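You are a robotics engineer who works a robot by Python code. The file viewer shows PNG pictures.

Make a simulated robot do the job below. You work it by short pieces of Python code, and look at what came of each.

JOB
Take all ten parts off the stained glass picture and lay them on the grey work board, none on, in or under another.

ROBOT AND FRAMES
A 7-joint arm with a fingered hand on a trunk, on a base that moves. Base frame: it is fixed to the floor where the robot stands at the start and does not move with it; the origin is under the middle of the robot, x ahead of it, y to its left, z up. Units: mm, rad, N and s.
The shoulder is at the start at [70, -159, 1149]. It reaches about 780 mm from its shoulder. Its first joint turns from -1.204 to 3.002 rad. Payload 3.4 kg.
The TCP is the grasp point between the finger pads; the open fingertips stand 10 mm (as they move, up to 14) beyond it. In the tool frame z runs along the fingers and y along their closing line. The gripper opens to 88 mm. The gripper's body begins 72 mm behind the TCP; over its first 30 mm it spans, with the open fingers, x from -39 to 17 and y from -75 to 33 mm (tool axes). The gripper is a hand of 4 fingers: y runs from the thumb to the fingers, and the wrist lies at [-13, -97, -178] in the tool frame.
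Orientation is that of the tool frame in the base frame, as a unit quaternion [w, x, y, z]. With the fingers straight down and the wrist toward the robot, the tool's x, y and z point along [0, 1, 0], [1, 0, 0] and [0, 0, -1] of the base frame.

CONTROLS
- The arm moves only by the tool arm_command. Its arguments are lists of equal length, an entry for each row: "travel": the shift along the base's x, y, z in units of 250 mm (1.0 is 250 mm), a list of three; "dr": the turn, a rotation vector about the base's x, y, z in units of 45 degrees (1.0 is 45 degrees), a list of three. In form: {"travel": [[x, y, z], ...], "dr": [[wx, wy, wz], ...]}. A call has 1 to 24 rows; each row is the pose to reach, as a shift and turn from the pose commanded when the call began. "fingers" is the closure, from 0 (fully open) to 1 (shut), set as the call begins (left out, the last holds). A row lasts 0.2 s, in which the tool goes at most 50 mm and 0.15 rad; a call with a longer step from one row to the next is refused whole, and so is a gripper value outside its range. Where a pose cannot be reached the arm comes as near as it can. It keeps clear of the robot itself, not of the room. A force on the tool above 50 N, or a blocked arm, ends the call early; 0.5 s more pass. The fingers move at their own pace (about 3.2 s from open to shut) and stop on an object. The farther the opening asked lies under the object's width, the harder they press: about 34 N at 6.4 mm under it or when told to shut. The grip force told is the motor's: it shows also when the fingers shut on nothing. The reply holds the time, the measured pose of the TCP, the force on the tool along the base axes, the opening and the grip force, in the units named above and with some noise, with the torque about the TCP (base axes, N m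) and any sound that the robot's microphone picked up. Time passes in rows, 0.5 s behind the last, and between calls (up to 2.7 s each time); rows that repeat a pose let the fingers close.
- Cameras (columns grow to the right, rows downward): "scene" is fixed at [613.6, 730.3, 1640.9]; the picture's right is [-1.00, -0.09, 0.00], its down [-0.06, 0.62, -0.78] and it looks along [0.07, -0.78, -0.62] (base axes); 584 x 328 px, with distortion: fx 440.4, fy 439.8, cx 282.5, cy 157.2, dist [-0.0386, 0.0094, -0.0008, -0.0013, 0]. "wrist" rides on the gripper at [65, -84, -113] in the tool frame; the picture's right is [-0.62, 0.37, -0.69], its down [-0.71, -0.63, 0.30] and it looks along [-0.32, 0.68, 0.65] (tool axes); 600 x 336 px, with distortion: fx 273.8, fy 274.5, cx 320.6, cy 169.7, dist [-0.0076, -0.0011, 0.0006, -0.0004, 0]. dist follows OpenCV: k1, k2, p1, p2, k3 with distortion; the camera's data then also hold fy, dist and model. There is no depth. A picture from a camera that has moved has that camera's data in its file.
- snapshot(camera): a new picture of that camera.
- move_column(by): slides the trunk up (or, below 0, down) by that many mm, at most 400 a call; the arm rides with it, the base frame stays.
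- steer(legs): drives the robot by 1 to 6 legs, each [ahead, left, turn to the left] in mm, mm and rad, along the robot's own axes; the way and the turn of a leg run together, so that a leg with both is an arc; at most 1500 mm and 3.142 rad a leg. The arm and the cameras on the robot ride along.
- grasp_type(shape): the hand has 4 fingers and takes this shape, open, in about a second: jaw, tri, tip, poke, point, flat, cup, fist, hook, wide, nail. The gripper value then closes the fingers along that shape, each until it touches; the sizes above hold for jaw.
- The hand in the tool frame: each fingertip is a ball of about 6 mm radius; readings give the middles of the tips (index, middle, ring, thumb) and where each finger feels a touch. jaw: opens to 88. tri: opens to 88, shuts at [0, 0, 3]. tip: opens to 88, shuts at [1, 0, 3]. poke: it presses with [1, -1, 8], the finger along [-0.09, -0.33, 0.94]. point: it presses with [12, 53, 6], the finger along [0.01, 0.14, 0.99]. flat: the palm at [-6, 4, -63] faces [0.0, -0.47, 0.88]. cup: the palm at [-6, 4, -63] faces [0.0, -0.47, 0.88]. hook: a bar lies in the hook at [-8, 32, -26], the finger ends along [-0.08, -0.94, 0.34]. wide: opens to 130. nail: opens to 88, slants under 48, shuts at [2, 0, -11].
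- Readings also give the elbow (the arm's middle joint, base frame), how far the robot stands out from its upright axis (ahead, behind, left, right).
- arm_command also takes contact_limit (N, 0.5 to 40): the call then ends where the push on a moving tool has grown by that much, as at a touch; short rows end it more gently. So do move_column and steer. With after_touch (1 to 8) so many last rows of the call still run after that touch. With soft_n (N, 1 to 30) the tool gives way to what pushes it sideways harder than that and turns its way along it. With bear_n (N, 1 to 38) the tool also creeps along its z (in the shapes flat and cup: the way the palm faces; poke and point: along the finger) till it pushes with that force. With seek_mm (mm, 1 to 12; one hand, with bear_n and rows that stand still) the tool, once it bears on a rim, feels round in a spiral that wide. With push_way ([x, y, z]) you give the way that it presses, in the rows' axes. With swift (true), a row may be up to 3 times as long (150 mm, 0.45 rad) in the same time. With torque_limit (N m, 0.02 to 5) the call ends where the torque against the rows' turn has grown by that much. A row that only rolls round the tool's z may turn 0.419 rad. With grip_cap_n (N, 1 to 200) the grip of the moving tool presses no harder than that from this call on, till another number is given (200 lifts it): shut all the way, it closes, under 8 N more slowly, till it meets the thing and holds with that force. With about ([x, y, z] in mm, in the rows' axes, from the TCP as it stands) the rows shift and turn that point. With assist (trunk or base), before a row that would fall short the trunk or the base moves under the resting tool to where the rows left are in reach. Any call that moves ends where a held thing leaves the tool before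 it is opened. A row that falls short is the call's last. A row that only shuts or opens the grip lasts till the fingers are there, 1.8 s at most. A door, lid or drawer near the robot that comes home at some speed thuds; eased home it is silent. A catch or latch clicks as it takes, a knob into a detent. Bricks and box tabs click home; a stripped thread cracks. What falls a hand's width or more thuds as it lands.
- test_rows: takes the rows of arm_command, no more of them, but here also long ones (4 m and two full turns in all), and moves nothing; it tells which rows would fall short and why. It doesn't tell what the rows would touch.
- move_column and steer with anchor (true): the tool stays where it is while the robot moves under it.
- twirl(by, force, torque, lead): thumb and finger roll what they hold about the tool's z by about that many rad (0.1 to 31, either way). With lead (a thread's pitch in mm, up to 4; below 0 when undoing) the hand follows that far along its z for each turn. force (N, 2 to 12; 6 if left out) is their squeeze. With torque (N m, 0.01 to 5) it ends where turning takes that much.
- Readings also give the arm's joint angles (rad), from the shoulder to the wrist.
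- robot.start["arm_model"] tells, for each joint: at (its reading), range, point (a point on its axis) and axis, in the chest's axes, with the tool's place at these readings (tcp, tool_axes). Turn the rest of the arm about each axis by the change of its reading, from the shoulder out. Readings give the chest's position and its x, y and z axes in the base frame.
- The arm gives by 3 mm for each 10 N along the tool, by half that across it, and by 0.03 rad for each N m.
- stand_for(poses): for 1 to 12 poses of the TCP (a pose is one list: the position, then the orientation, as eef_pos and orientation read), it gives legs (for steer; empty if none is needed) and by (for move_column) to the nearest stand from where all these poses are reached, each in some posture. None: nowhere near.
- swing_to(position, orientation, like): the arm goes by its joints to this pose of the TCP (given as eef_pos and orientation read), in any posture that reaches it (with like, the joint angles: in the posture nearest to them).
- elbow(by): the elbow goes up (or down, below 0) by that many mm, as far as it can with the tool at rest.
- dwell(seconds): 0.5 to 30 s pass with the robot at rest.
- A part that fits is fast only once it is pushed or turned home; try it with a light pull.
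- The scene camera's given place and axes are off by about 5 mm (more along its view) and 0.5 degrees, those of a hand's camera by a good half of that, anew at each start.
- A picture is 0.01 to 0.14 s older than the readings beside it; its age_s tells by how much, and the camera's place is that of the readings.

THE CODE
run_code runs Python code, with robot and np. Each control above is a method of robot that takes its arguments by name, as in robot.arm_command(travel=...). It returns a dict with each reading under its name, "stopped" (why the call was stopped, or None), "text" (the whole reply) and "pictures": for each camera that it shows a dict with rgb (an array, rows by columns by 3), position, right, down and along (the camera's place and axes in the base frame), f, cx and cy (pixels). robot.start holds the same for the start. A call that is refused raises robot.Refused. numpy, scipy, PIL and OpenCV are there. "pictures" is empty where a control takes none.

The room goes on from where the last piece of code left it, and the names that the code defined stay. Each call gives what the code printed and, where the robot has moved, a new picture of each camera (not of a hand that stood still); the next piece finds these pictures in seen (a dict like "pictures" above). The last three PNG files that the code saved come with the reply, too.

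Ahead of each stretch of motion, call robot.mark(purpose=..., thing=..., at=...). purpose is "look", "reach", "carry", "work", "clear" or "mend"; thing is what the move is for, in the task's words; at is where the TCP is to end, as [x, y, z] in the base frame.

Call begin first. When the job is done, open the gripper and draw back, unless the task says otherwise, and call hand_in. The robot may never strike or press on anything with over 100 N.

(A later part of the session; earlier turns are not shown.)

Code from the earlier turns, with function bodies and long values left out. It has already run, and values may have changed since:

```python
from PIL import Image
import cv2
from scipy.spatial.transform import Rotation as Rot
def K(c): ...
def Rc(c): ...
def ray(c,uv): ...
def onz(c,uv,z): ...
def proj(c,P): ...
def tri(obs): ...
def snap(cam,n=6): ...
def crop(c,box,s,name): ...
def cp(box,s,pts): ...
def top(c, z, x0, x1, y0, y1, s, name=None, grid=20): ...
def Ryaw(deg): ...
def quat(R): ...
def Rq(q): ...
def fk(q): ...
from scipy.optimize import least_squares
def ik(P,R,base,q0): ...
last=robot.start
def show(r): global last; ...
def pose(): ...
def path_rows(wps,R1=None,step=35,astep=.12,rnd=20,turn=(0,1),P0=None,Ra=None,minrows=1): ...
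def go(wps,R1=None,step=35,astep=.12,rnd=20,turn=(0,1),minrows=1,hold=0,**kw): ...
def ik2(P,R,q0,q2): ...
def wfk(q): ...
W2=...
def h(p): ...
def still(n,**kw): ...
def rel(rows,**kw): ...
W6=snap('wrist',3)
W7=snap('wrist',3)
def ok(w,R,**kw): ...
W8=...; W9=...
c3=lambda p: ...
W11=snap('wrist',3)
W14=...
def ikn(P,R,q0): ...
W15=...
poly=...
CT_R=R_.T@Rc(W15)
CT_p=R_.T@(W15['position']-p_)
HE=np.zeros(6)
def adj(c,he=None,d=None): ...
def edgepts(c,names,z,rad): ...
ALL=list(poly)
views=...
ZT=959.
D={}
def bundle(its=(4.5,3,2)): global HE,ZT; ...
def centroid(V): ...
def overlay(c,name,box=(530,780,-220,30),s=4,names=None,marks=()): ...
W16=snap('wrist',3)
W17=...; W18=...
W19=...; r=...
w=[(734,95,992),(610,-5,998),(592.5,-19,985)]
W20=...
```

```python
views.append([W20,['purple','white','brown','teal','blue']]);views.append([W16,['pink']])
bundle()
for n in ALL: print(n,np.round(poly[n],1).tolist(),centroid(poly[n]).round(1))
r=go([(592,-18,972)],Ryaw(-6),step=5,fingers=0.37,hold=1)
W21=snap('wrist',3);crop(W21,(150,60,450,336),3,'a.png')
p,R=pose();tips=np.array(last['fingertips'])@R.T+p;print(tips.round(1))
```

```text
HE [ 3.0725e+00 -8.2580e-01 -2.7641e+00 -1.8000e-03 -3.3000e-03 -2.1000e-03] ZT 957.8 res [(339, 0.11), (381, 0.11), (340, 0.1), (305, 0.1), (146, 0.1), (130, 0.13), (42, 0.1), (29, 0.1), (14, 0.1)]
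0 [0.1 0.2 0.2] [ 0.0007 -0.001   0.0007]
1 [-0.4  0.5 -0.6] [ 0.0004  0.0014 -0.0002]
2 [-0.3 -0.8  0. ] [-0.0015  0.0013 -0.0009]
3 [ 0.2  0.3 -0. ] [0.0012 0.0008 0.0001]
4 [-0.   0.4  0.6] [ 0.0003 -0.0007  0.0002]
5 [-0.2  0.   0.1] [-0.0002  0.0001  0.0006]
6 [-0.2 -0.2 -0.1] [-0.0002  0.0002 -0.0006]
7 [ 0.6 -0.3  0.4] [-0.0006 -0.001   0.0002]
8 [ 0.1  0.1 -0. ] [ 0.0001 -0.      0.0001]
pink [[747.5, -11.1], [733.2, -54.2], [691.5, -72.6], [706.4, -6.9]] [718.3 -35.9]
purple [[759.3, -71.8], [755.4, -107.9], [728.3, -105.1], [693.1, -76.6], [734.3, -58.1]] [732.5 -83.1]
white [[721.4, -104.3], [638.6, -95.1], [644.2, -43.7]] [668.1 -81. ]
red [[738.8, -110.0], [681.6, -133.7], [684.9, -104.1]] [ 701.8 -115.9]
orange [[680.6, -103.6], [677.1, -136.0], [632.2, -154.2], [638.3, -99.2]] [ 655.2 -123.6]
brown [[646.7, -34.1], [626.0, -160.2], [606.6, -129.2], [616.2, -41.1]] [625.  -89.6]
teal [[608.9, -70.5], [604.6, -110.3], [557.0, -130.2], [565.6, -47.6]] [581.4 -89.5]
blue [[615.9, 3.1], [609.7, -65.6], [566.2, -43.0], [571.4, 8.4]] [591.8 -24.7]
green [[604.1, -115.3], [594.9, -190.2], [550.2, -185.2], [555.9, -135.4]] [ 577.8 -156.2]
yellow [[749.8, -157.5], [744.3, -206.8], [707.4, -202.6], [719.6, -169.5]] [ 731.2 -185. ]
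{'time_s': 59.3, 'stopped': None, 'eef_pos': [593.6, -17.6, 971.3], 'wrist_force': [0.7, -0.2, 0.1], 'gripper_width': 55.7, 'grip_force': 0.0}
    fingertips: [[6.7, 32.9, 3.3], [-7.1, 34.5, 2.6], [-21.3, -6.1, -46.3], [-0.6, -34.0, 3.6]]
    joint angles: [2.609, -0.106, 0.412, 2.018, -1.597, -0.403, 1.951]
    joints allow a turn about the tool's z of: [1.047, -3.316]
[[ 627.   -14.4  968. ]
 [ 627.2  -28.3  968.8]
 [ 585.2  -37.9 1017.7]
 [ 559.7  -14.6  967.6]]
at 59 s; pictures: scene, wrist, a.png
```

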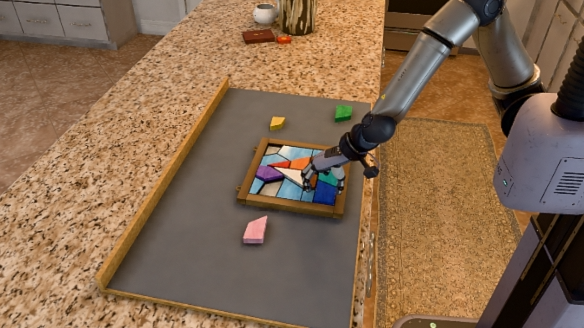

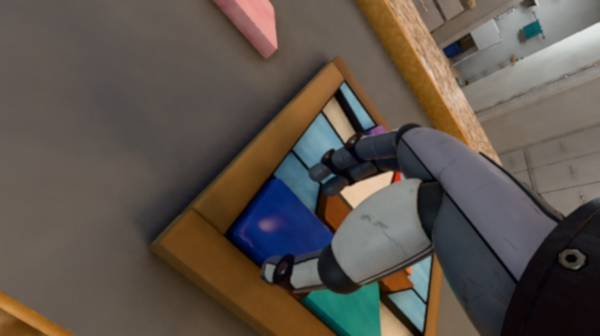

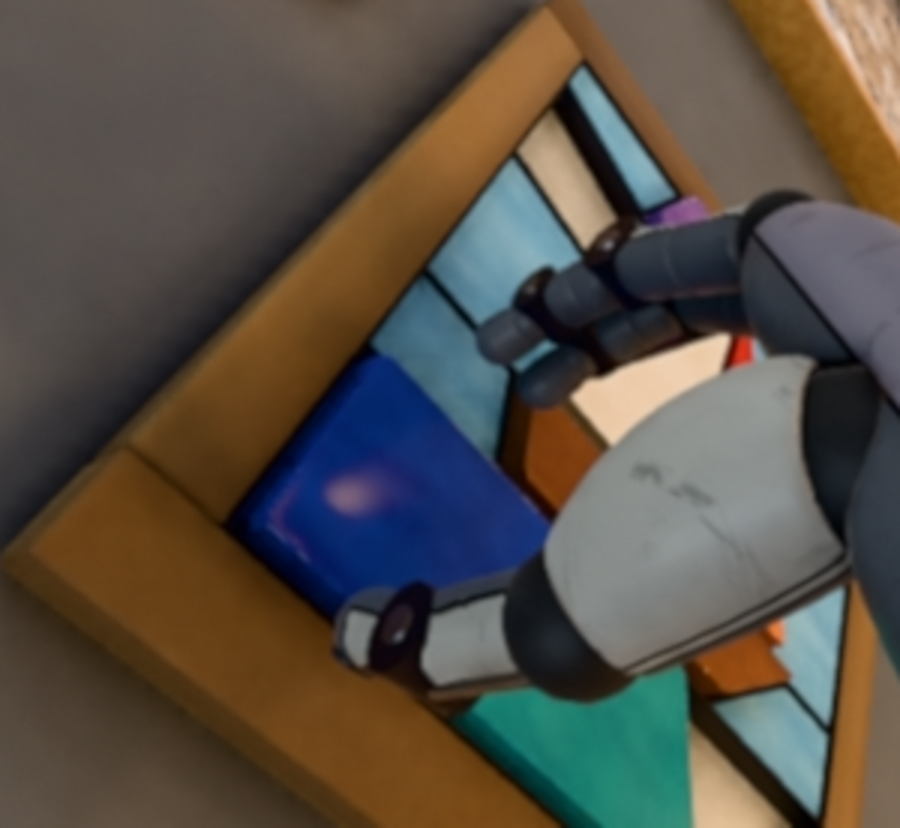

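```python
poly['brown']=np.array([[640.3,-35.3],[626.8,-161.4],[606.5,-129.2],[616.2,-41.3]])
r=go([(592,-18.5,953)],Ryaw(-6),step=4,contact_limit=2.5)
if r['eef_pos'][2]<963:
    r=still(3,fingers=1,grip_cap_n=12)
    W22=snap('wrist',3);crop(W22,(150,60,450,336),3,'a.png')
```

```text
{'time_s': 61.0, 'stopped': "stopped in row 6: the force on the tool changed by as much as was asked; the commanded pose now lies on the row's line, as far along as the tool got", 'eef_pos': [591.8, -18.0, 959.9], 'wrist_force': [-0.3, 0.1, -0.6], 'gripper_width': 56.0, 'grip_force': 0.0}
    fingertips: [[6.8, 33.5, 3.4], [-7.1, 34.5, 2.6], [-21.3, -6.1, -46.3], [-0.6, -34.0, 3.6]]
    joint angles: [2.583, -0.126, 0.396, 2.023, -1.686, -0.382, 2.054]
    joints allow a turn about the tool's z of: [0.873, -3.316]
    stopped in row 6: the force on the tool changed by as much as was asked; the commanded pose now lies on the row's line, as far along as the tool got
{'time_s': 63.1, 'stopped': None, 'eef_pos': [593.1, -17.1, 960.0], 'wrist_force': [0.3, 0.6, 0.9], 'gripper_width': 40.1, 'grip_force': 6.5}
    mean force: [-0.05, 0.05, 0.83]
    fingertips: [[7.3, 23.4, 3.5], [-6.8, 23.8, 3.3], [-21.5, -4.8, -53.3], [0.5, -28.7, 1.9]]
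    touch: [[7.2, 20.4, 3.9], [-6.9, 19.8, 4.1], -, [0.0, -24.9, 4.5]]
    joint angles: [2.585, -0.126, 0.396, 2.023, -1.686, -0.382, 2.054]
    joints allow a turn about the tool's z of: [0.873, -3.316]
at 63 s; pictures: scene, wrist, a.png
```

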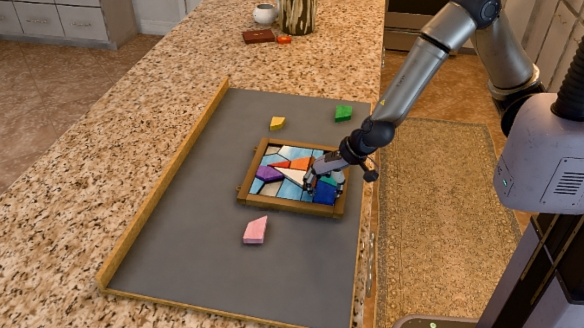

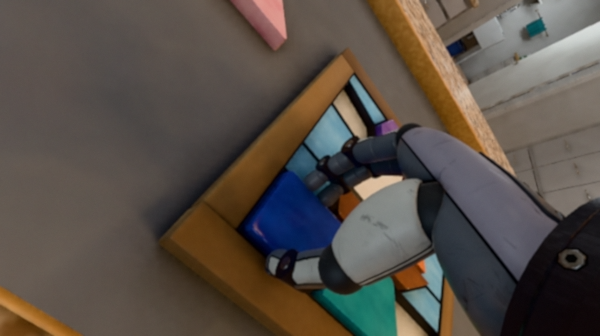

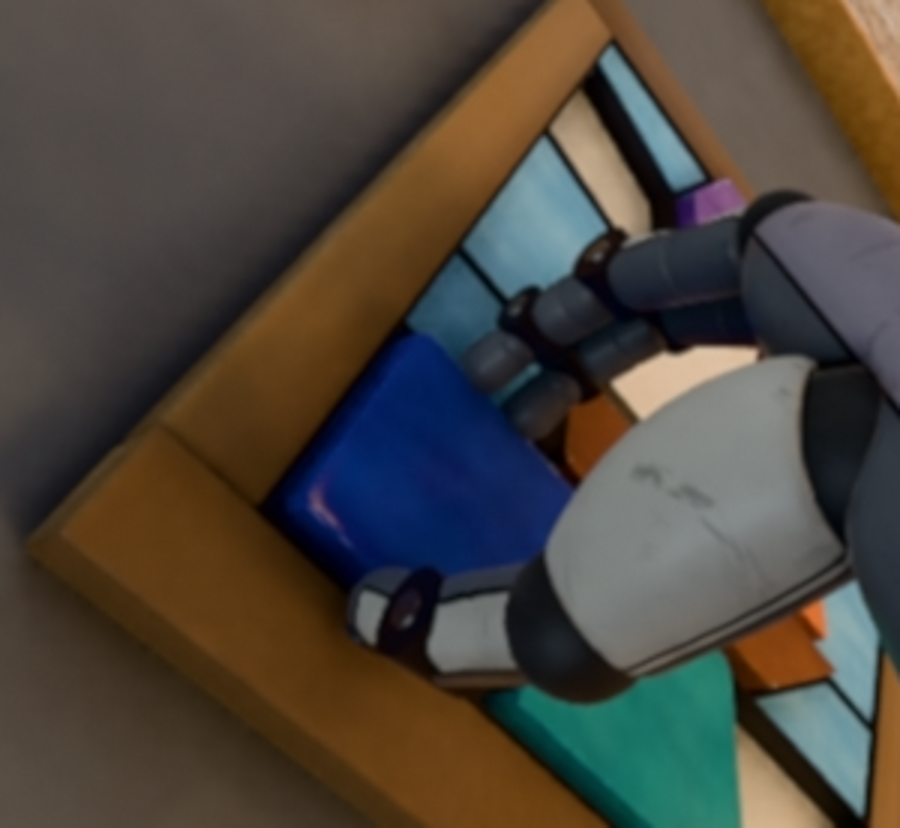

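```python
robot.mark(purpose='carry',thing='blue part',at=[595,215,952])
r=rel([(0,0,z) for z in (3,8,15,23,32)])
W23=snap('wrist',3);crop(W23,(150,60,450,336),3,'a.png')
S=snap('scene',4);crop(S,(250,110,390,220),7,'c.png')
```

```text
{'time_s': 64.7, 'stopped': 'stopped in row 5: the held thing left the tool; the commanded pose is now the measured one', 'eef_pos': [591.6, -18.1, 987.0], 'wrist_force': [0.5, 0.5, 0.0], 'gripper_width': 12.6, 'grip_force': 0.0}
    fingertips: [[6.6, 12.0, 4.5], [-6.6, 12.1, 4.6], [-21.0, -6.2, -46.5], [0.4, -15.1, 2.3]]
    joint angles: [2.648, -0.075, 0.426, 2.025, -1.513, -0.412, 1.855]
    joints allow a turn about the tool's z of: [0.873, -3.316]
    stopped in row 5: the held thing left the tool; the commanded pose is now the measured one
at 65 s; pictures: scene, wrist, a.png, c.png
```

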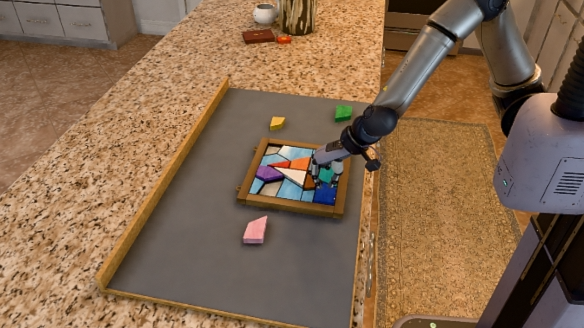

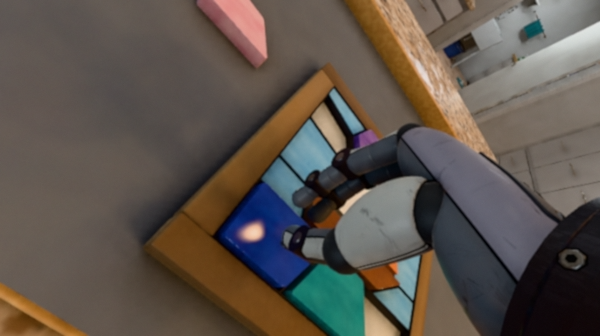

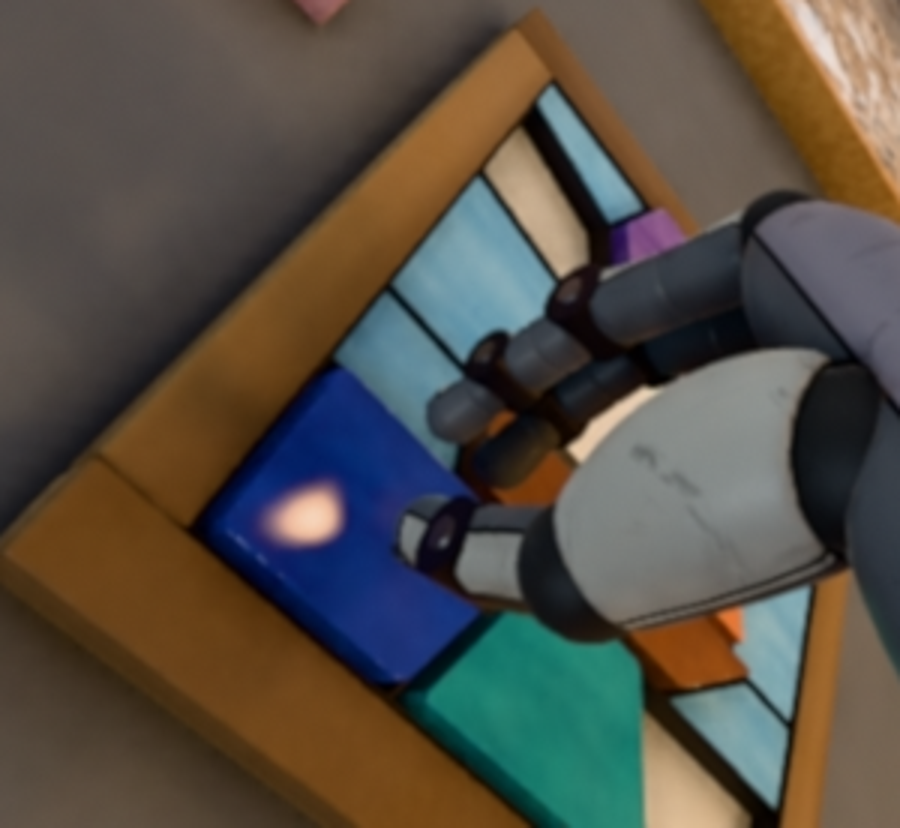

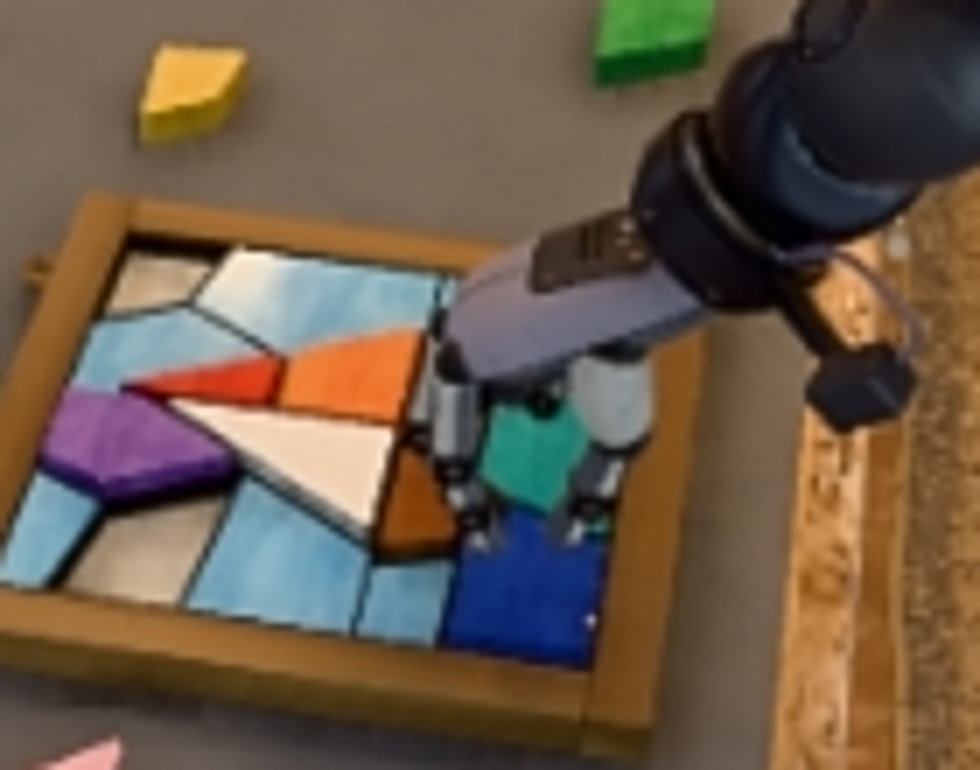

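```python
def tcp_of(c):
    R=Rc(c)@np.linalg.inv(CT_R);return c['position']-R@CT_p,R
def fitpose(c,name,idx,uv,botidx=(),botuv=(),x0=None):
    V=np.c_[poly[name]-centroid(poly[name]),np.zeros(len(poly[name]))];cc=adj(c);p,R=tcp_of(c)
    def pts(x,ii,dz=0): return (V[list(ii)]-[0,0,dz])@Rot.from_rotvec(x[3:6]).as_matrix().T+x[:3]
    def f(x):
        r=[(proj(cc,pts(x,idx))-c3(uv)).ravel(),x[3:5]*8,[(x[6]-14)*.1]]
        if len(botidx): r.append((proj(cc,pts(x,botidx,x[6]))-c3(botuv)).ravel())
        return np.concatenate(r)
    s=least_squares(f,np.r_[p+[0,0,10],0,0,0,14]);x=s.x
    print(name,'centre in tool',(R.T@(x[:3]-p)).round(1),'z',x[2].round(1),'rot',np.degrees(x[3:6]).round(1),'thick',x[6].round(1),'res',abs(s.fun).max().round(1))
fitpose(W18,'pink',[0,1,3],[(440,280),(580,448),(338,472)],[3],[(298,470)])
fitpose(W19,'pink',[0,1,3],[(446,275),(583,446),(347,470)],[3],[(300,470)])
A_=lambda j:adj(views[j][0],HE,D[j])
print('lead2',tri([(A_(0),h((452,281))),(A_(1),h((651,243))),(A_(4),h((516,462))),(A_(2),c3((594,136))),(A_(3),c3((638,112))),(A_(5),c3((408,494)))]))
print('frame corner',tri([(adj(W15),h((471,235))),(adj(W17),c3((408,68))),(adj(W18),c3((325,143))),(adj(W20),h((657,121)))]))
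print('frame corner2',tri([(adj(W2),h((577,305))),(adj(W14),c3((188,42)))]))
crop(W17,(260,140,380,320),6,'a.png');crop(W11,(260,140,380,320),6,'b.png');crop(W19,(260,140,380,320),6,'c.png')
```

```text
pink centre in tool [-2.3  4.8 -4.5] z 981.2 rot [ -2.7 -11.1   0.3] thick 15.7 res 1.6
pink centre in tool [-1.7  4.  -7.2] z 948.7 rot [ 0.6 -9.  11.6] thick 16.2 res 1.3
lead2 (array([ 718.38066063, -168.28035983,  950.81030749]), [array([-0.42, -0.01]), array([-0.13, -0.23]), array([0.57, 0.11]), array([0.46, 0.09]), array([-0.58,  0.14]), array([ 0.56, -0.17])])
frame corner (array([794.76177386,   6.58341135, 948.3061645 ]), [array([0.99, 0.24]), array([-0.6 ,  0.44]), array([-0.46,  0.  ]), array([ 0.05, -0.46])])
frame corner2 (array([ 760.84861145, -232.56890516,  954.76148332]), [array([ 0.52, -0.47]), array([-1.27,  1.33])])
at 65 s; pictures: a.png, b.png, c.png
```

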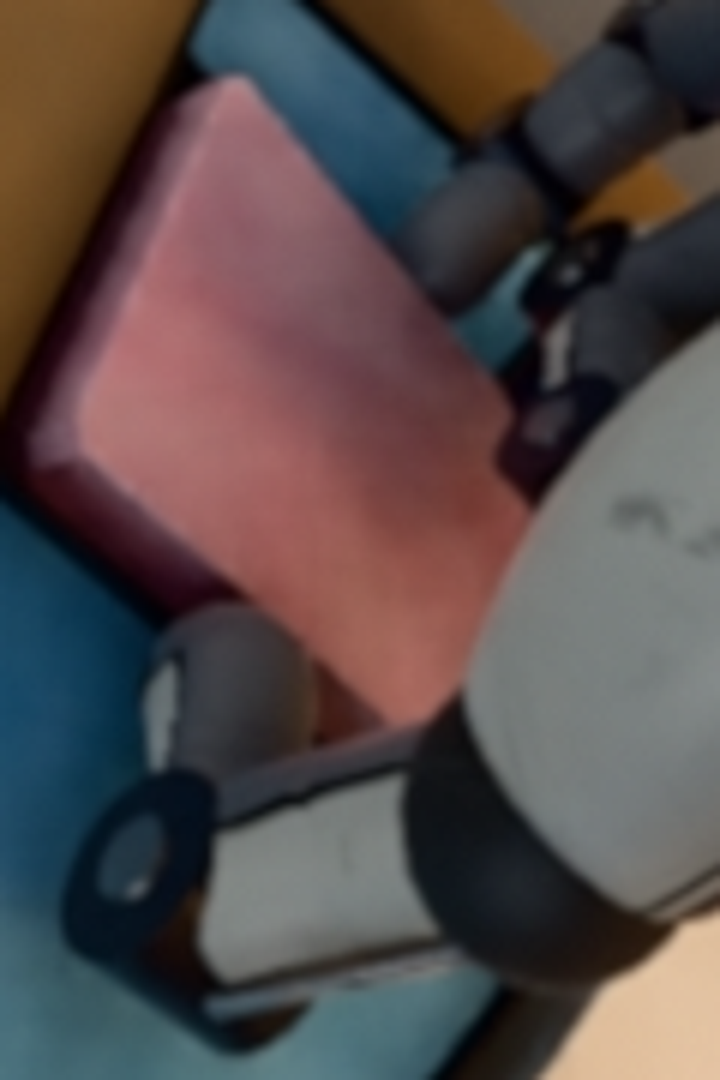

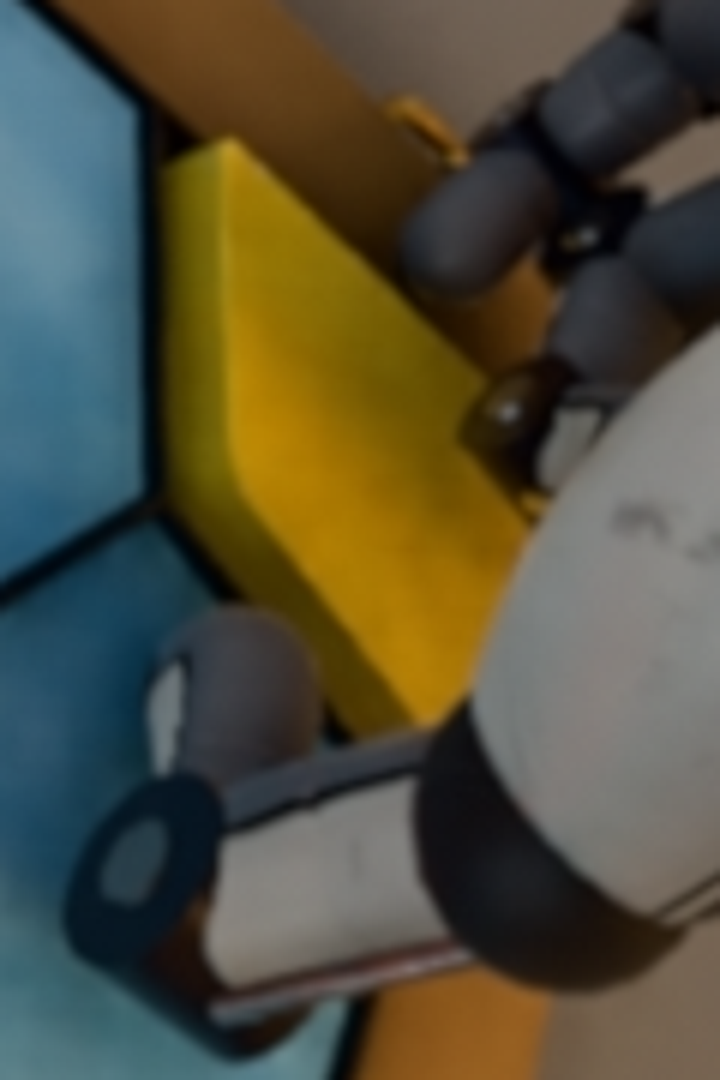

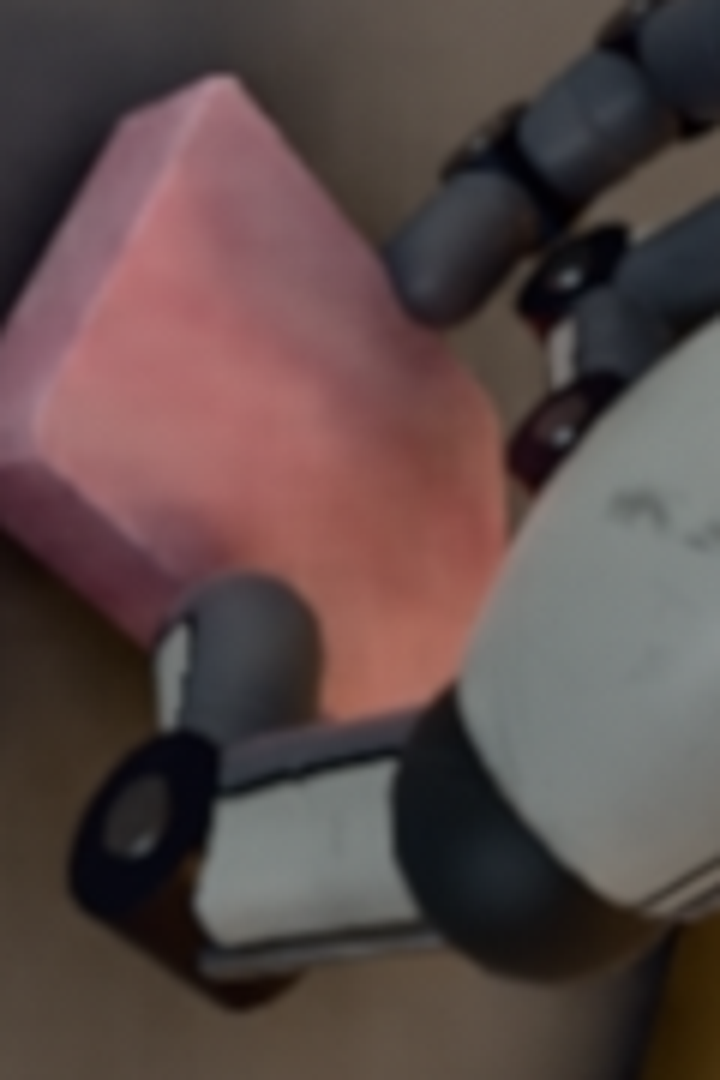

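```python
def fitpiece(c,name,x0,tiltw=10,rads=(4,3,2,1.5),img=None,zw=0):
    cc=adj(c);cen=np.r_[centroid(poly[name]),ZT];V=np.array(poly[name]);x=np.array(x0,float)
    def cam(x):
        R=Rot.from_rotvec(x[3:]).as_matrix();o=dict(cc);o['position']=R.T@(cc['position']-cen-x[:3])+cen
        o['right'],o['down'],o['along']=(R.T@Rc(cc)).T;return o
    for rad in rads:
        o=edgepts(cam(x),[name],ZT,rad);uv=np.array([k[2] for k in o]);ia=np.array([k[1] for k in o]);ib=(ia+1)%len(V)
        def f(x):
            P=onz(cam(x),uv,ZT)[:,:2];e=V[ib]-V[ia];w=P-V[ia]
            return np.r_[(e[:,0]*w[:,1]-e[:,1]*w[:,0])/np.linalg.norm(e,axis=1),(x[3:5]-x0[3:5])*tiltw,(x[:3]-x0[:3])*.02,(x[2]-x0[2])*zw]
        s=least_squares(f,x,loss='soft_l1',f_scale=.3,x_scale=[1,1,1,.02,.02,.02]);x=s.x
    p,R=tcp_of(c)
    print(name,'shift',x[:3].round(1),'rot',np.degrees(x[3:]).round(1),'centre in tool',(R.T@(cen+x[:3]-p)).round(1),'n',np.bincount(ia),'res',np.median(abs(s.fun)).round(2))
    if img:
        im=np.array(Image.fromarray(c['rgb']).crop((150,60,450,336)).resize((900,828),Image.BICUBIC))
        u=(proj(cam(x),np.c_[V,np.full(len(V),ZT)])-[150,60]+.5)*3
        cv2.polylines(im,[u.astype(np.int32)],True,(0,255,255),1);Image.fromarray(im).save(img)
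    return x
def held0(c,cg,name,slip=2):
    p,R=tcp_of(c);pg,Rg=tcp_of(cg);cen=np.r_[centroid(poly[name]),ZT];dR=R@Rg.T
    return np.r_[dR@(cen-pg)+p-cen-[0,0,slip],Rot.from_matrix(dR).as_rotvec()]
fitpiece(W17,'pink',np.zeros(6))
for c_ in (W18,W19): fitpiece(c_,'pink',held0(c_,W17,'pink'),img='a.png')
fitpiece(W6,'green',np.zeros(6))
for c_ in (W7,W8,W9): fitpiece(c_,'green',held0(c_,W6,'green',4),img='b.png')
fitpiece(W23,'blue',np.zeros(6),img='c.png',zw=1)
```

```text
pink shift [-1.1  0.7  1.4] rot [0.3 0.2 0.4] centre in tool [  0.8   1.  -14.5] n [4 0 1 9] res 0.04
pink shift [-4.9  4.1 35.5] rot [-1.3 -0.3 -3.1] centre in tool [  2.4  -4.7 -16.6] n [4 0 1 8] res 0.07
pink shift [  9.2 131.8   1. ] rot [-0.8  0.5  7.1] centre in tool [  2.2  -4.3 -17.2] n [4 0 1 9] res 0.13
green shift [-0.1  0.8  0.7] rot [-0.3 -0.3  0.2] centre in tool [  4.    3.9 -12.1] n [ 8  0  1 11] res 0.05
green shift [ 2.7  3.1 27.2] rot [5.8 1.9 4.9] centre in tool [ 6.4  5.3 -5.3] n [10  0  1 10] res 0.25
green shift [ -31.3 -237.    -9. ] rot [-2.2 -0.7  2.3] centre in tool [ 3.6  5.8 -4. ] n [10  0  1 11] res 0.09
green shift [ -32.5 -238.2  -11.2] rot [-1.6 -0.7  1.1] centre in tool [ 3.   6.2 -5. ] n [ 9  0  1 11] res 0.11
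blue shift [-0.8  2.   0. ] rot [2.  0.7 0.3] centre in tool [-5.5  1.6 28.9] n [9 0 6 9] res 0.13
at 65 s; pictures: a.png, b.png, c.png
```

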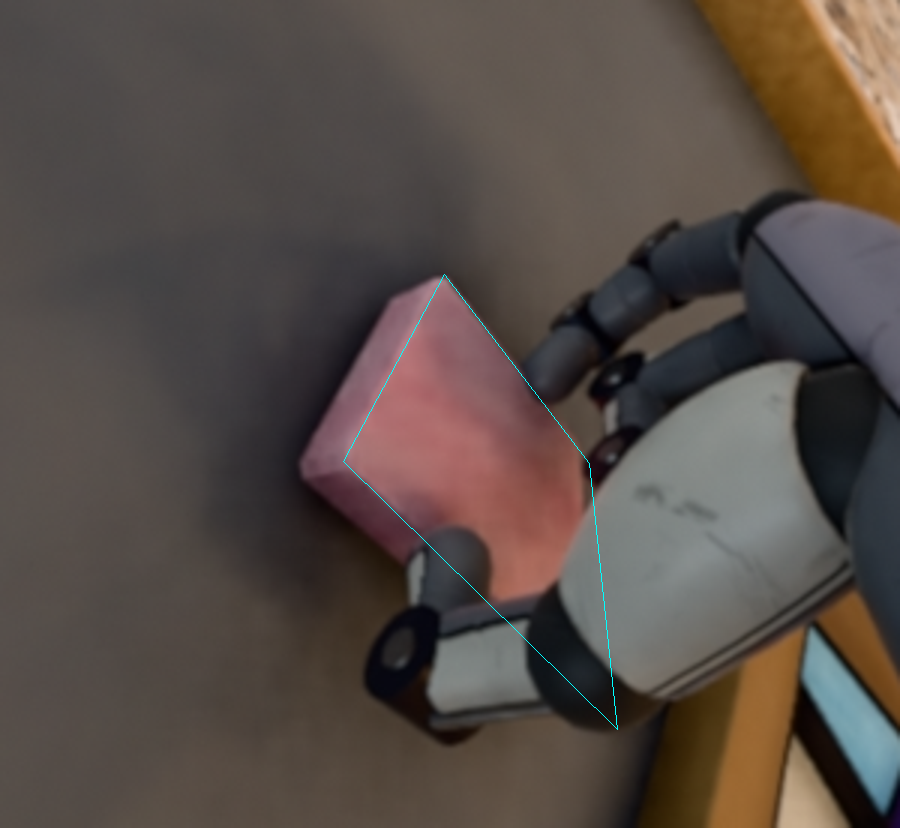

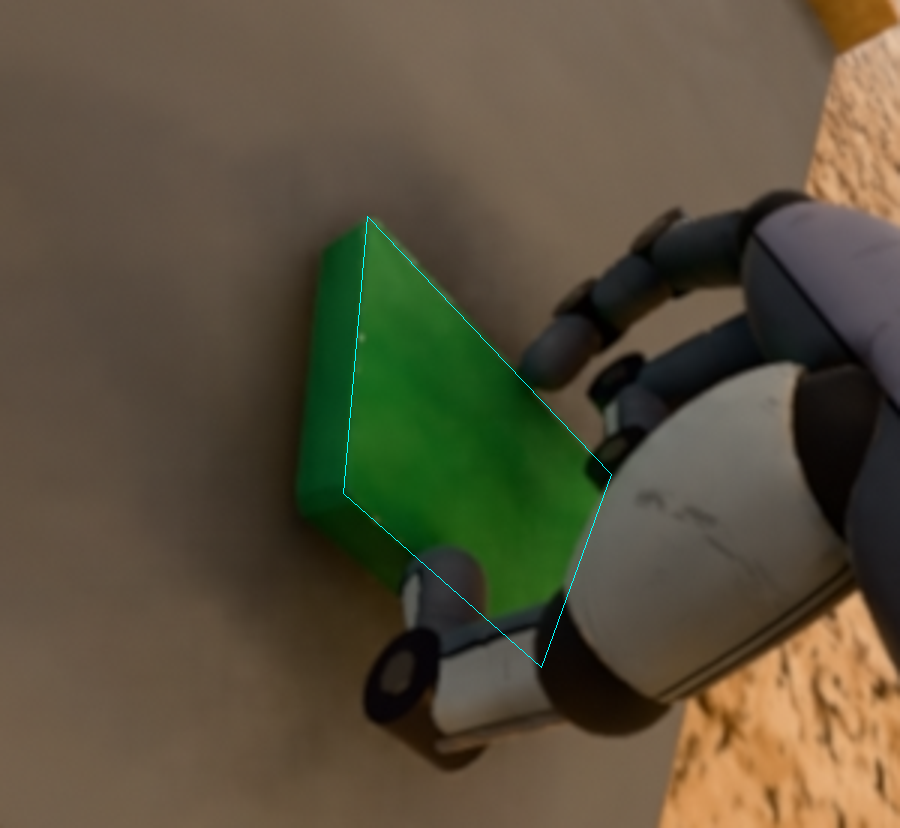

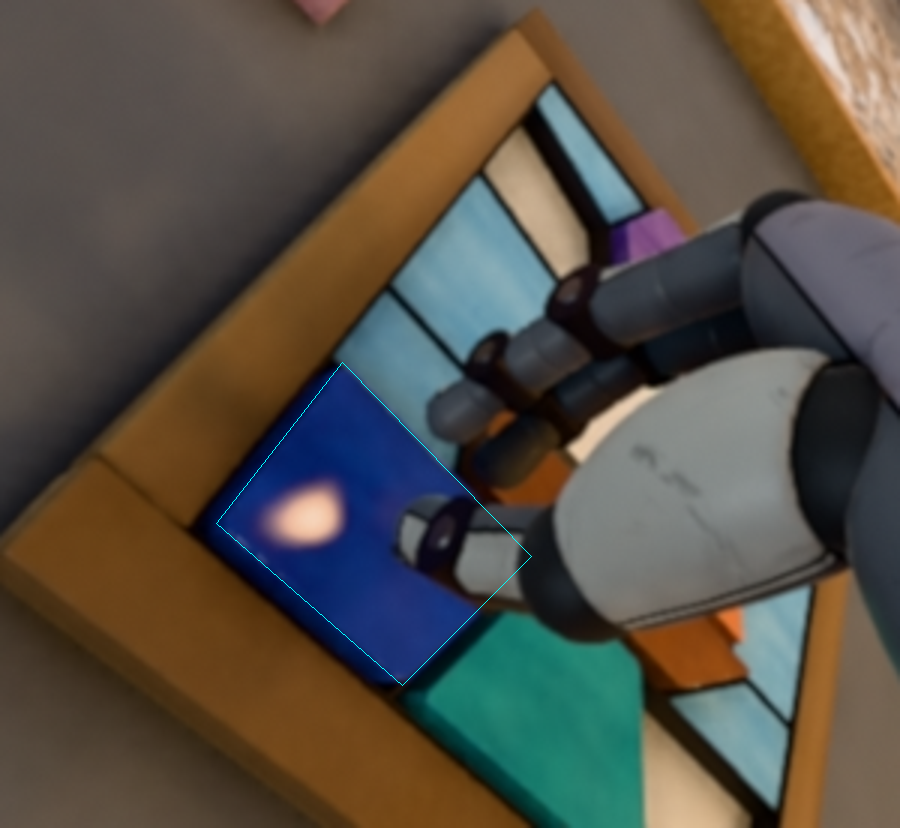

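```python
robot.mark(purpose='mend',thing='blue part',at=[590.5,-24,946])
show(robot.grasp_type(shape='nail'))
go([(590.5,-24,960)],Ryaw(-6),minrows=8,fingers=0.45)
r=go([(590.5,-24,942)],Ryaw(-6),step=4,contact_limit=3.5)
if r['eef_pos'][2]<949.5:
    r=still(3,fingers=1,grip_cap_n=8,bear_n=3)
W24=snap('wrist',3);crop(W24,(150,60,450,336),3,'a.png')
```

```text
{'time_s': 65.8, 'stopped': None, 'eef_pos': [591.8, -17.9, 986.8], 'wrist_force': [-0.1, -0.8, -0.2], 'gripper_width': 78.3, 'grip_force': 0.0}
    fingertips: [[2.6, 45.4, 4.2], [-6.3, -3.6, -40.0], [-21.0, -6.2, -46.5], [-0.4, -47.7, 1.8]]
    joint angles: [2.648, -0.075, 0.426, 2.025, -1.511, -0.412, 1.855]
{'time_s': 67.9, 'stopped': None, 'eef_pos': [590.6, -25.3, 960.0], 'wrist_force': [0.3, 0.9, -0.6], 'gripper_width': 48.3, 'grip_force': 0.1}
    fingertips: [[0.3, 30.1, -9.4], [-7.7, -3.4, -39.2], [-21.0, -5.4, -45.6], [0.1, -31.0, -11.4]]
    joint angles: [2.602, -0.129, 0.377, 2.042, -1.698, -0.367, 2.061]
    joints allow a turn about the tool's z of: [0.873, -3.316]
{'time_s': 69.8, 'stopped': "stopped in row 6: the force on the tool changed by as much as was asked; the commanded pose now lies on the row's line, as far along as the tool got", 'eef_pos': [589.3, -23.9, 947.2], 'wrist_force': [-0.4, -0.2, 1.0], 'gripper_width': 48.5, 'grip_force': 0.0}
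    fingertips: [[0.3, 30.1, -9.4], [-7.7, -3.4, -39.2], [-21.0, -5.4, -45.6], [0.1, -31.0, -11.4]]
    touch: [-, -, -, [-3.2, -26.9, -3.6]]
    joint angles: [2.557, -0.136, 0.375, 2.037, -1.799, -0.38, 2.162]
    joints allow a turn about the tool's z of: [0.873, -3.316]
    stopped in row 6: the force on the tool changed by as much as was asked; the commanded pose now lies on the row's line, as far along as the tool got
{'time_s': 71.6, 'stopped': None, 'eef_pos': [587.6, -24.3, 946.3], 'wrist_force': [-0.5, 0.3, 3.7], 'gripper_width': 41.0, 'grip_force': 7.9}
    mean force: [-1.21, 0.4, 3.21]
    fingertips: [[1.7, 25.6, -10.8], [-6.7, -2.3, -48.0], [-20.9, -6.6, -53.3], [1.2, -27.4, -11.5]]
    touch: [[0.8, 22.2, -10.3], -, -, [0.3, -23.0, -9.6]]
    joint angles: [2.553, -0.133, 0.377, 2.04, -1.819, -0.387, 2.18]
    joints allow a turn about the tool's z of: [0.873, -3.316]
at 72 s; pictures: scene, wrist, a.png
```

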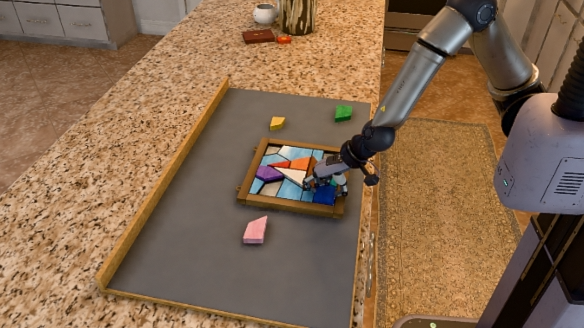

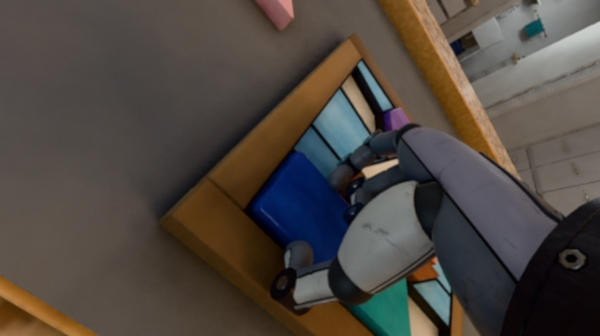

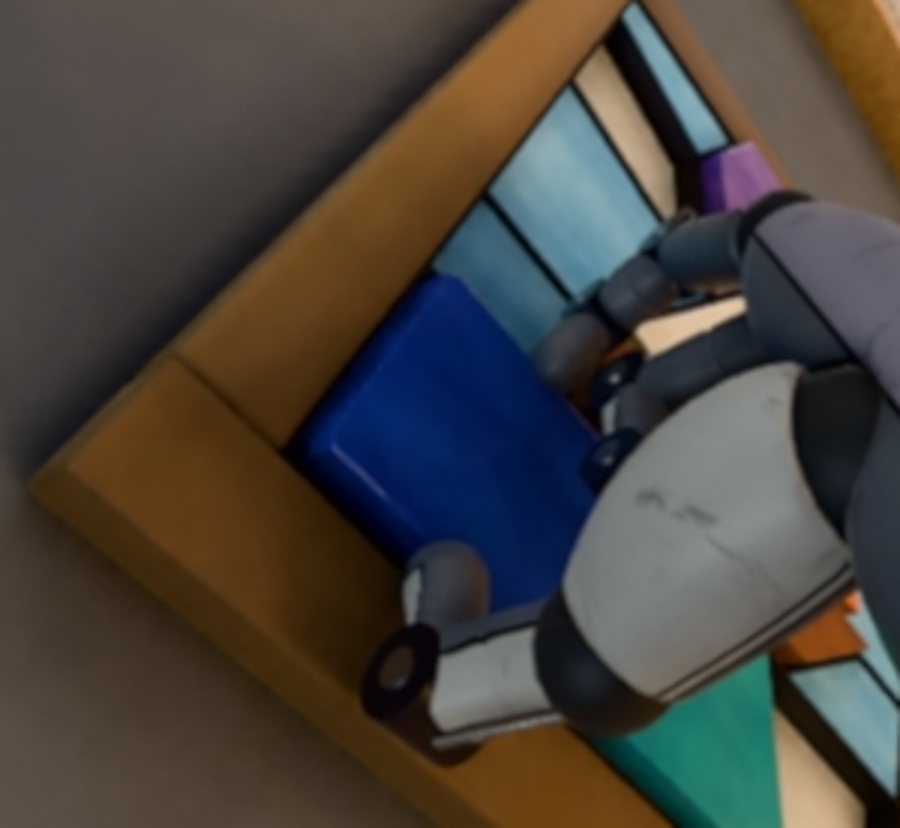

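```python
robot.mark(purpose='carry',thing='blue part',at=[595,210,939])
r=rel([(.7,0,2),(1,0,4),(1,0,7),(1,0,11),(1,0,17)])
W25=snap('wrist',3);crop(W25,(150,60,450,336),3,'a.png')
```

```text
{'time_s': 73.6, 'stopped': 'stopped in row 5: the held thing left the tool; the commanded pose is now the measured one', 'eef_pos': [587.1, -23.0, 965.1], 'wrist_force': [-8.1, 0.0, 3.3], 'gripper_width': 22.1, 'grip_force': 7.9}
    fingertips: [[2.2, 13.7, -12.3], [-7.2, -1.0, -50.0], [-22.1, -3.0, -54.6], [0.9, -19.3, -11.9]]
    touch: [-, -, -, [-1.8, -14.0, -5.3]]
    joint angles: [2.611, -0.133, 0.38, 2.044, -1.682, -0.365, 2.051]
    joints allow a turn about the tool's z of: [0.873, -3.316]
    stopped in row 5: the held thing left the tool; the commanded pose is now the measured one
at 75 s; pictures: scene, wrist, a.png
```

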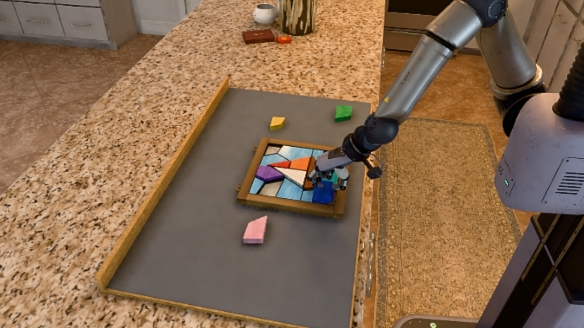

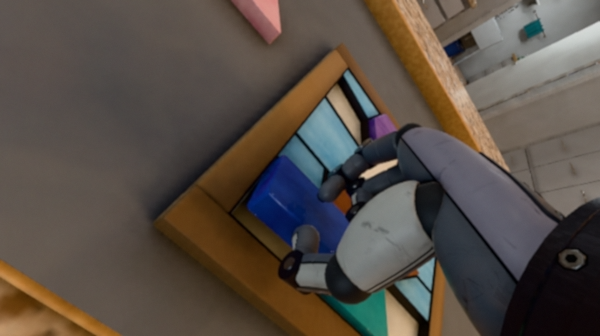

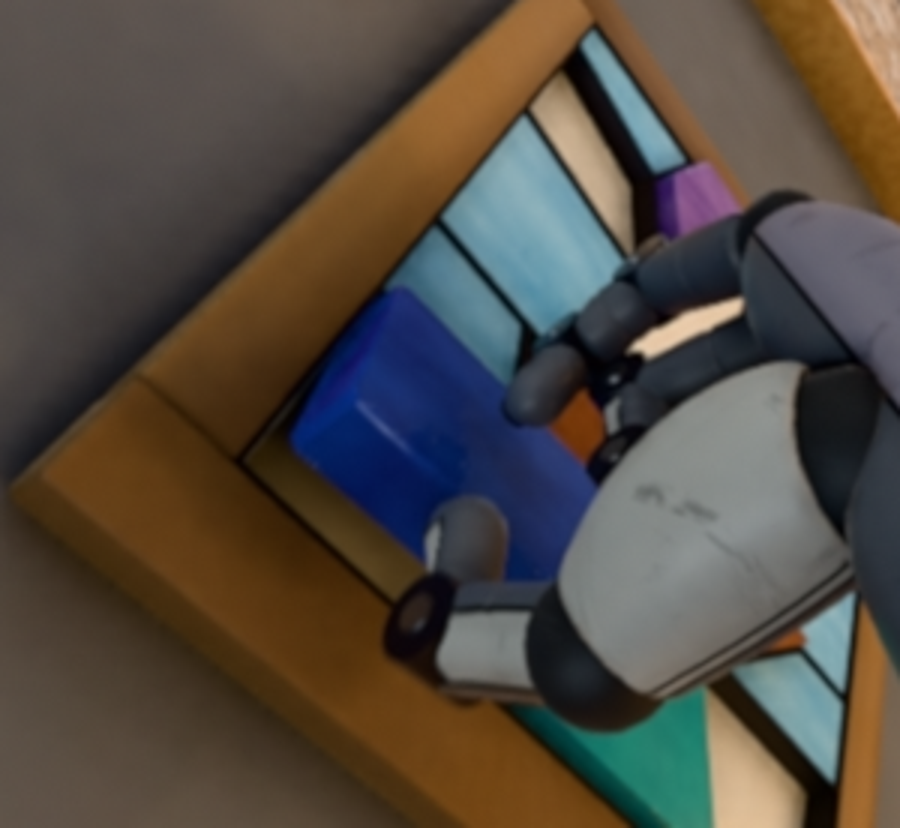

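```python
robot.mark(purpose='mend',thing='blue part',at=[590.5,-24,956])
r=rel([(-1.5,.1,-2.5),(-3,.3,-5),(-4.3,.4,-7.5),(-5.3,.5,-9.5)])
W26=snap('wrist',2);crop(W26,(150,60,450,336),3,'a.png')
def Rp(yaw,pitch): return Ryaw(yaw)@Rot.from_euler('x',pitch,degrees=True).as_matrix()   # pitch>0: index side lower
print(Rp(0,3)@[0,25,-10])
r=go([(590,-24,956)],Rp(-6,3),minrows=6,fingers=0.45)
W27=snap('wrist',3);crop(W27,(150,60,450,336),3,'b.png')
```

```text
{'time_s': 76.4, 'stopped': None, 'eef_pos': [581.6, -23.4, 953.8], 'wrist_force': [-8.6, 0.3, 1.9], 'gripper_width': 20.5, 'grip_force': 8.2}
    fingertips: [[2.2, 13.7, -12.3], [-7.2, -1.0, -50.0], [-22.1, -3.0, -54.6], [2.4, -16.9, -10.8]]
    touch: [-, -, -, [-0.9, -13.0, -6.2]]
    joint angles: [2.592, -0.138, 0.386, 2.065, -1.775, -0.377, 2.152]
    joints allow a turn about the tool's z of: [0.698, -3.316]
[25.48909793  0.          8.67789644]
{'time_s': 79.0, 'stopped': None, 'eef_pos': [593.2, -24.8, 955.0], 'wrist_force': [-0.5, -0.4, 0.1], 'gripper_width': 47.9, 'grip_force': 0.1}
    fingertips: [[-0.3, 30.2, -10.6], [-9.0, -2.9, -38.5], [-21.2, -6.6, -47.1], [-0.1, -31.7, -10.2]]
    joint angles: [2.564, -0.112, 0.375, 1.995, -1.545, -0.358, 1.887]
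    joints allow a turn about the tool's z of: [1.047, -3.316]
at 79 s; pictures: scene, wrist, a.png, b.png
```

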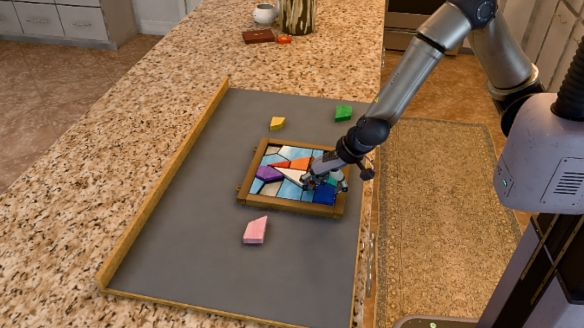

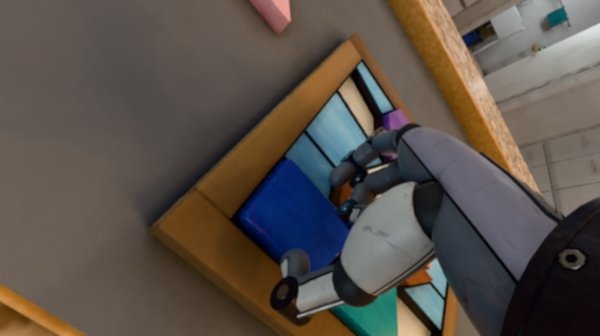

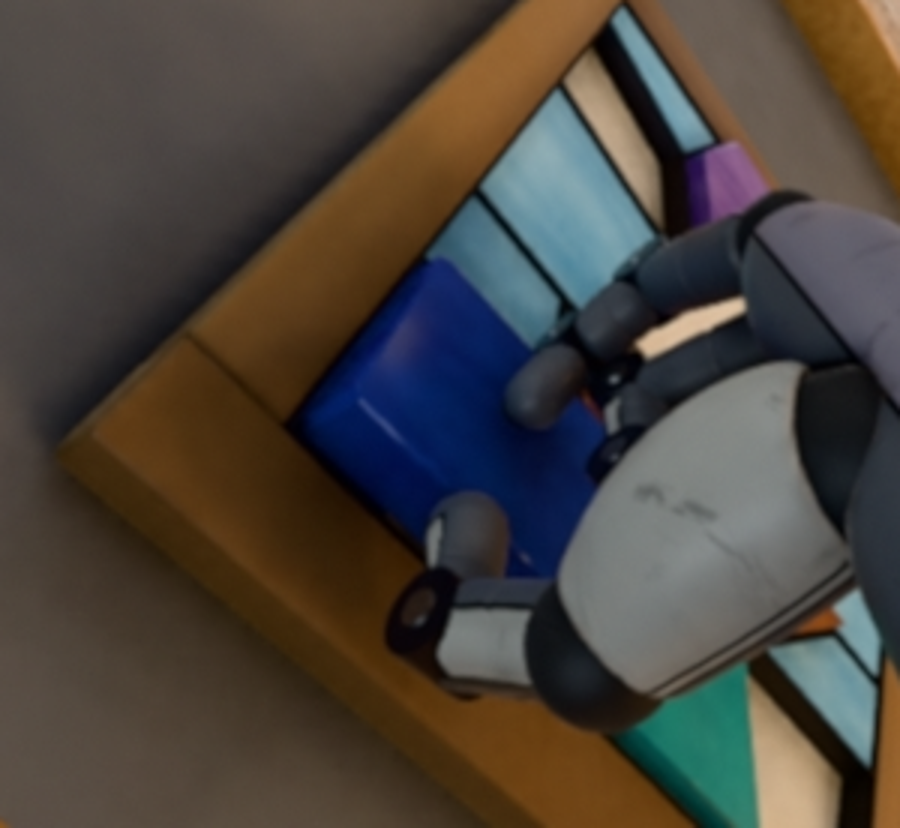

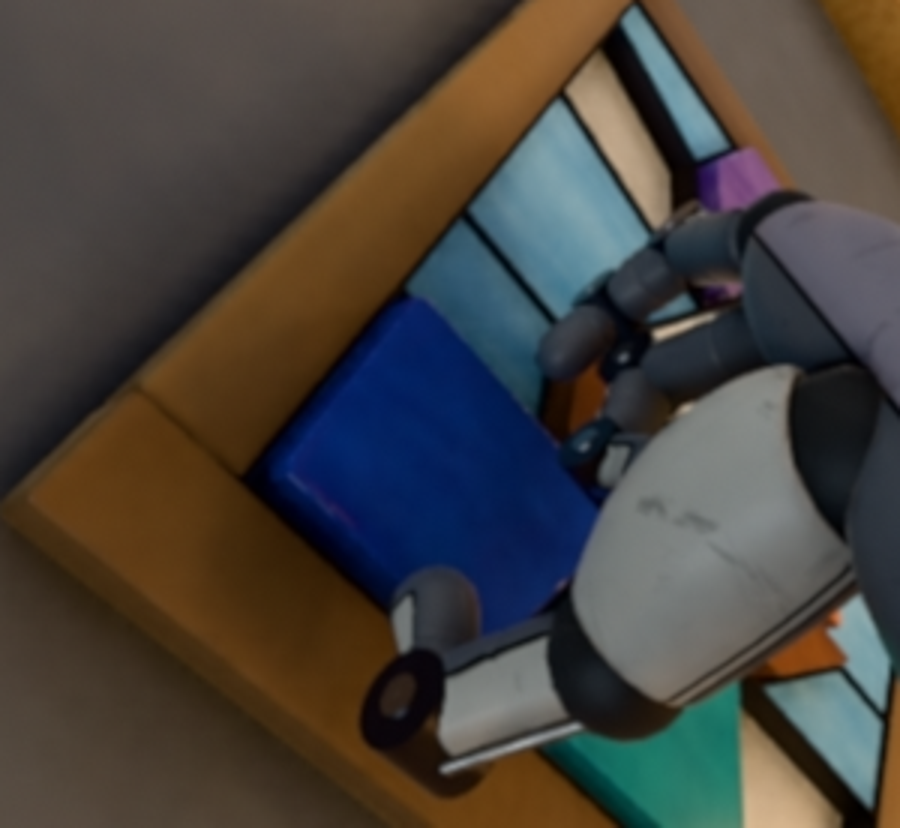

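```python
fitpiece(W27,'blue',np.zeros(6),zw=1)
r=go([(589.3,-24,951),(589.3,-24,941)],Rp(-6,3),step=4,rnd=2,contact_limit=3.5)
if r['eef_pos'][2]<949.5:
    r=still(4,fingers=1,grip_cap_n=18,bear_n=2)
W28=snap('wrist',3);crop(W28,(150,60,450,336),3,'a.png')
```

```text
blue shift [ 0.8  1.3 -0. ] rot [-0.9  4.2 -1.8] centre in tool [ 0.5  2.4 -4. ] n [6 0 3 7] res 0.14
{'time_s': 80.8, 'stopped': "stopped in row 6: the force on the tool changed by as much as was asked; the commanded pose now lies on the row's line, as far along as the tool got", 'eef_pos': [588.9, -23.9, 946.5], 'wrist_force': [0.3, -0.5, 0.9], 'gripper_width': 48.3, 'grip_force': 0.0}
    fingertips: [[0.2, 29.8, -10.1], [-9.0, -2.9, -38.5], [-21.2, -6.6, -47.1], [-0.1, -31.7, -10.2]]
    touch: [[2.8, 28.1, -3.1], -, -, -]
    joint angles: [2.555, -0.145, 0.361, 2.004, -1.611, -0.337, 1.977]
    joints allow a turn about the tool's z of: [0.873, -3.316]
    stopped in row 6: the force on the tool changed by as much as was asked; the commanded pose now lies on the row's line, as far along as the tool got
{'time_s': 82.2, 'stopped': None, 'eef_pos': [588.5, -23.5, 946.1], 'wrist_force': [1.4, 1.0, 1.3], 'gripper_width': 42.3, 'grip_force': 5.3}
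    mean force: [1.04, -0.29, 1.4]
    fingertips: [[0.1, 28.3, -10.3], [-7.2, -2.3, -42.9], [-21.0, -5.0, -50.0], [0.9, -27.7, -10.8]]
    touch: [[-3.2, 25.4, -4.6], -, -, [1.3, -23.6, -9.3]]
    joint angles: [2.555, -0.145, 0.361, 2.005, -1.614, -0.335, 1.979]
    joints allow a turn about the tool's z of: [0.873, -3.316]
at 82 s; pictures: scene, wrist, a.png
```

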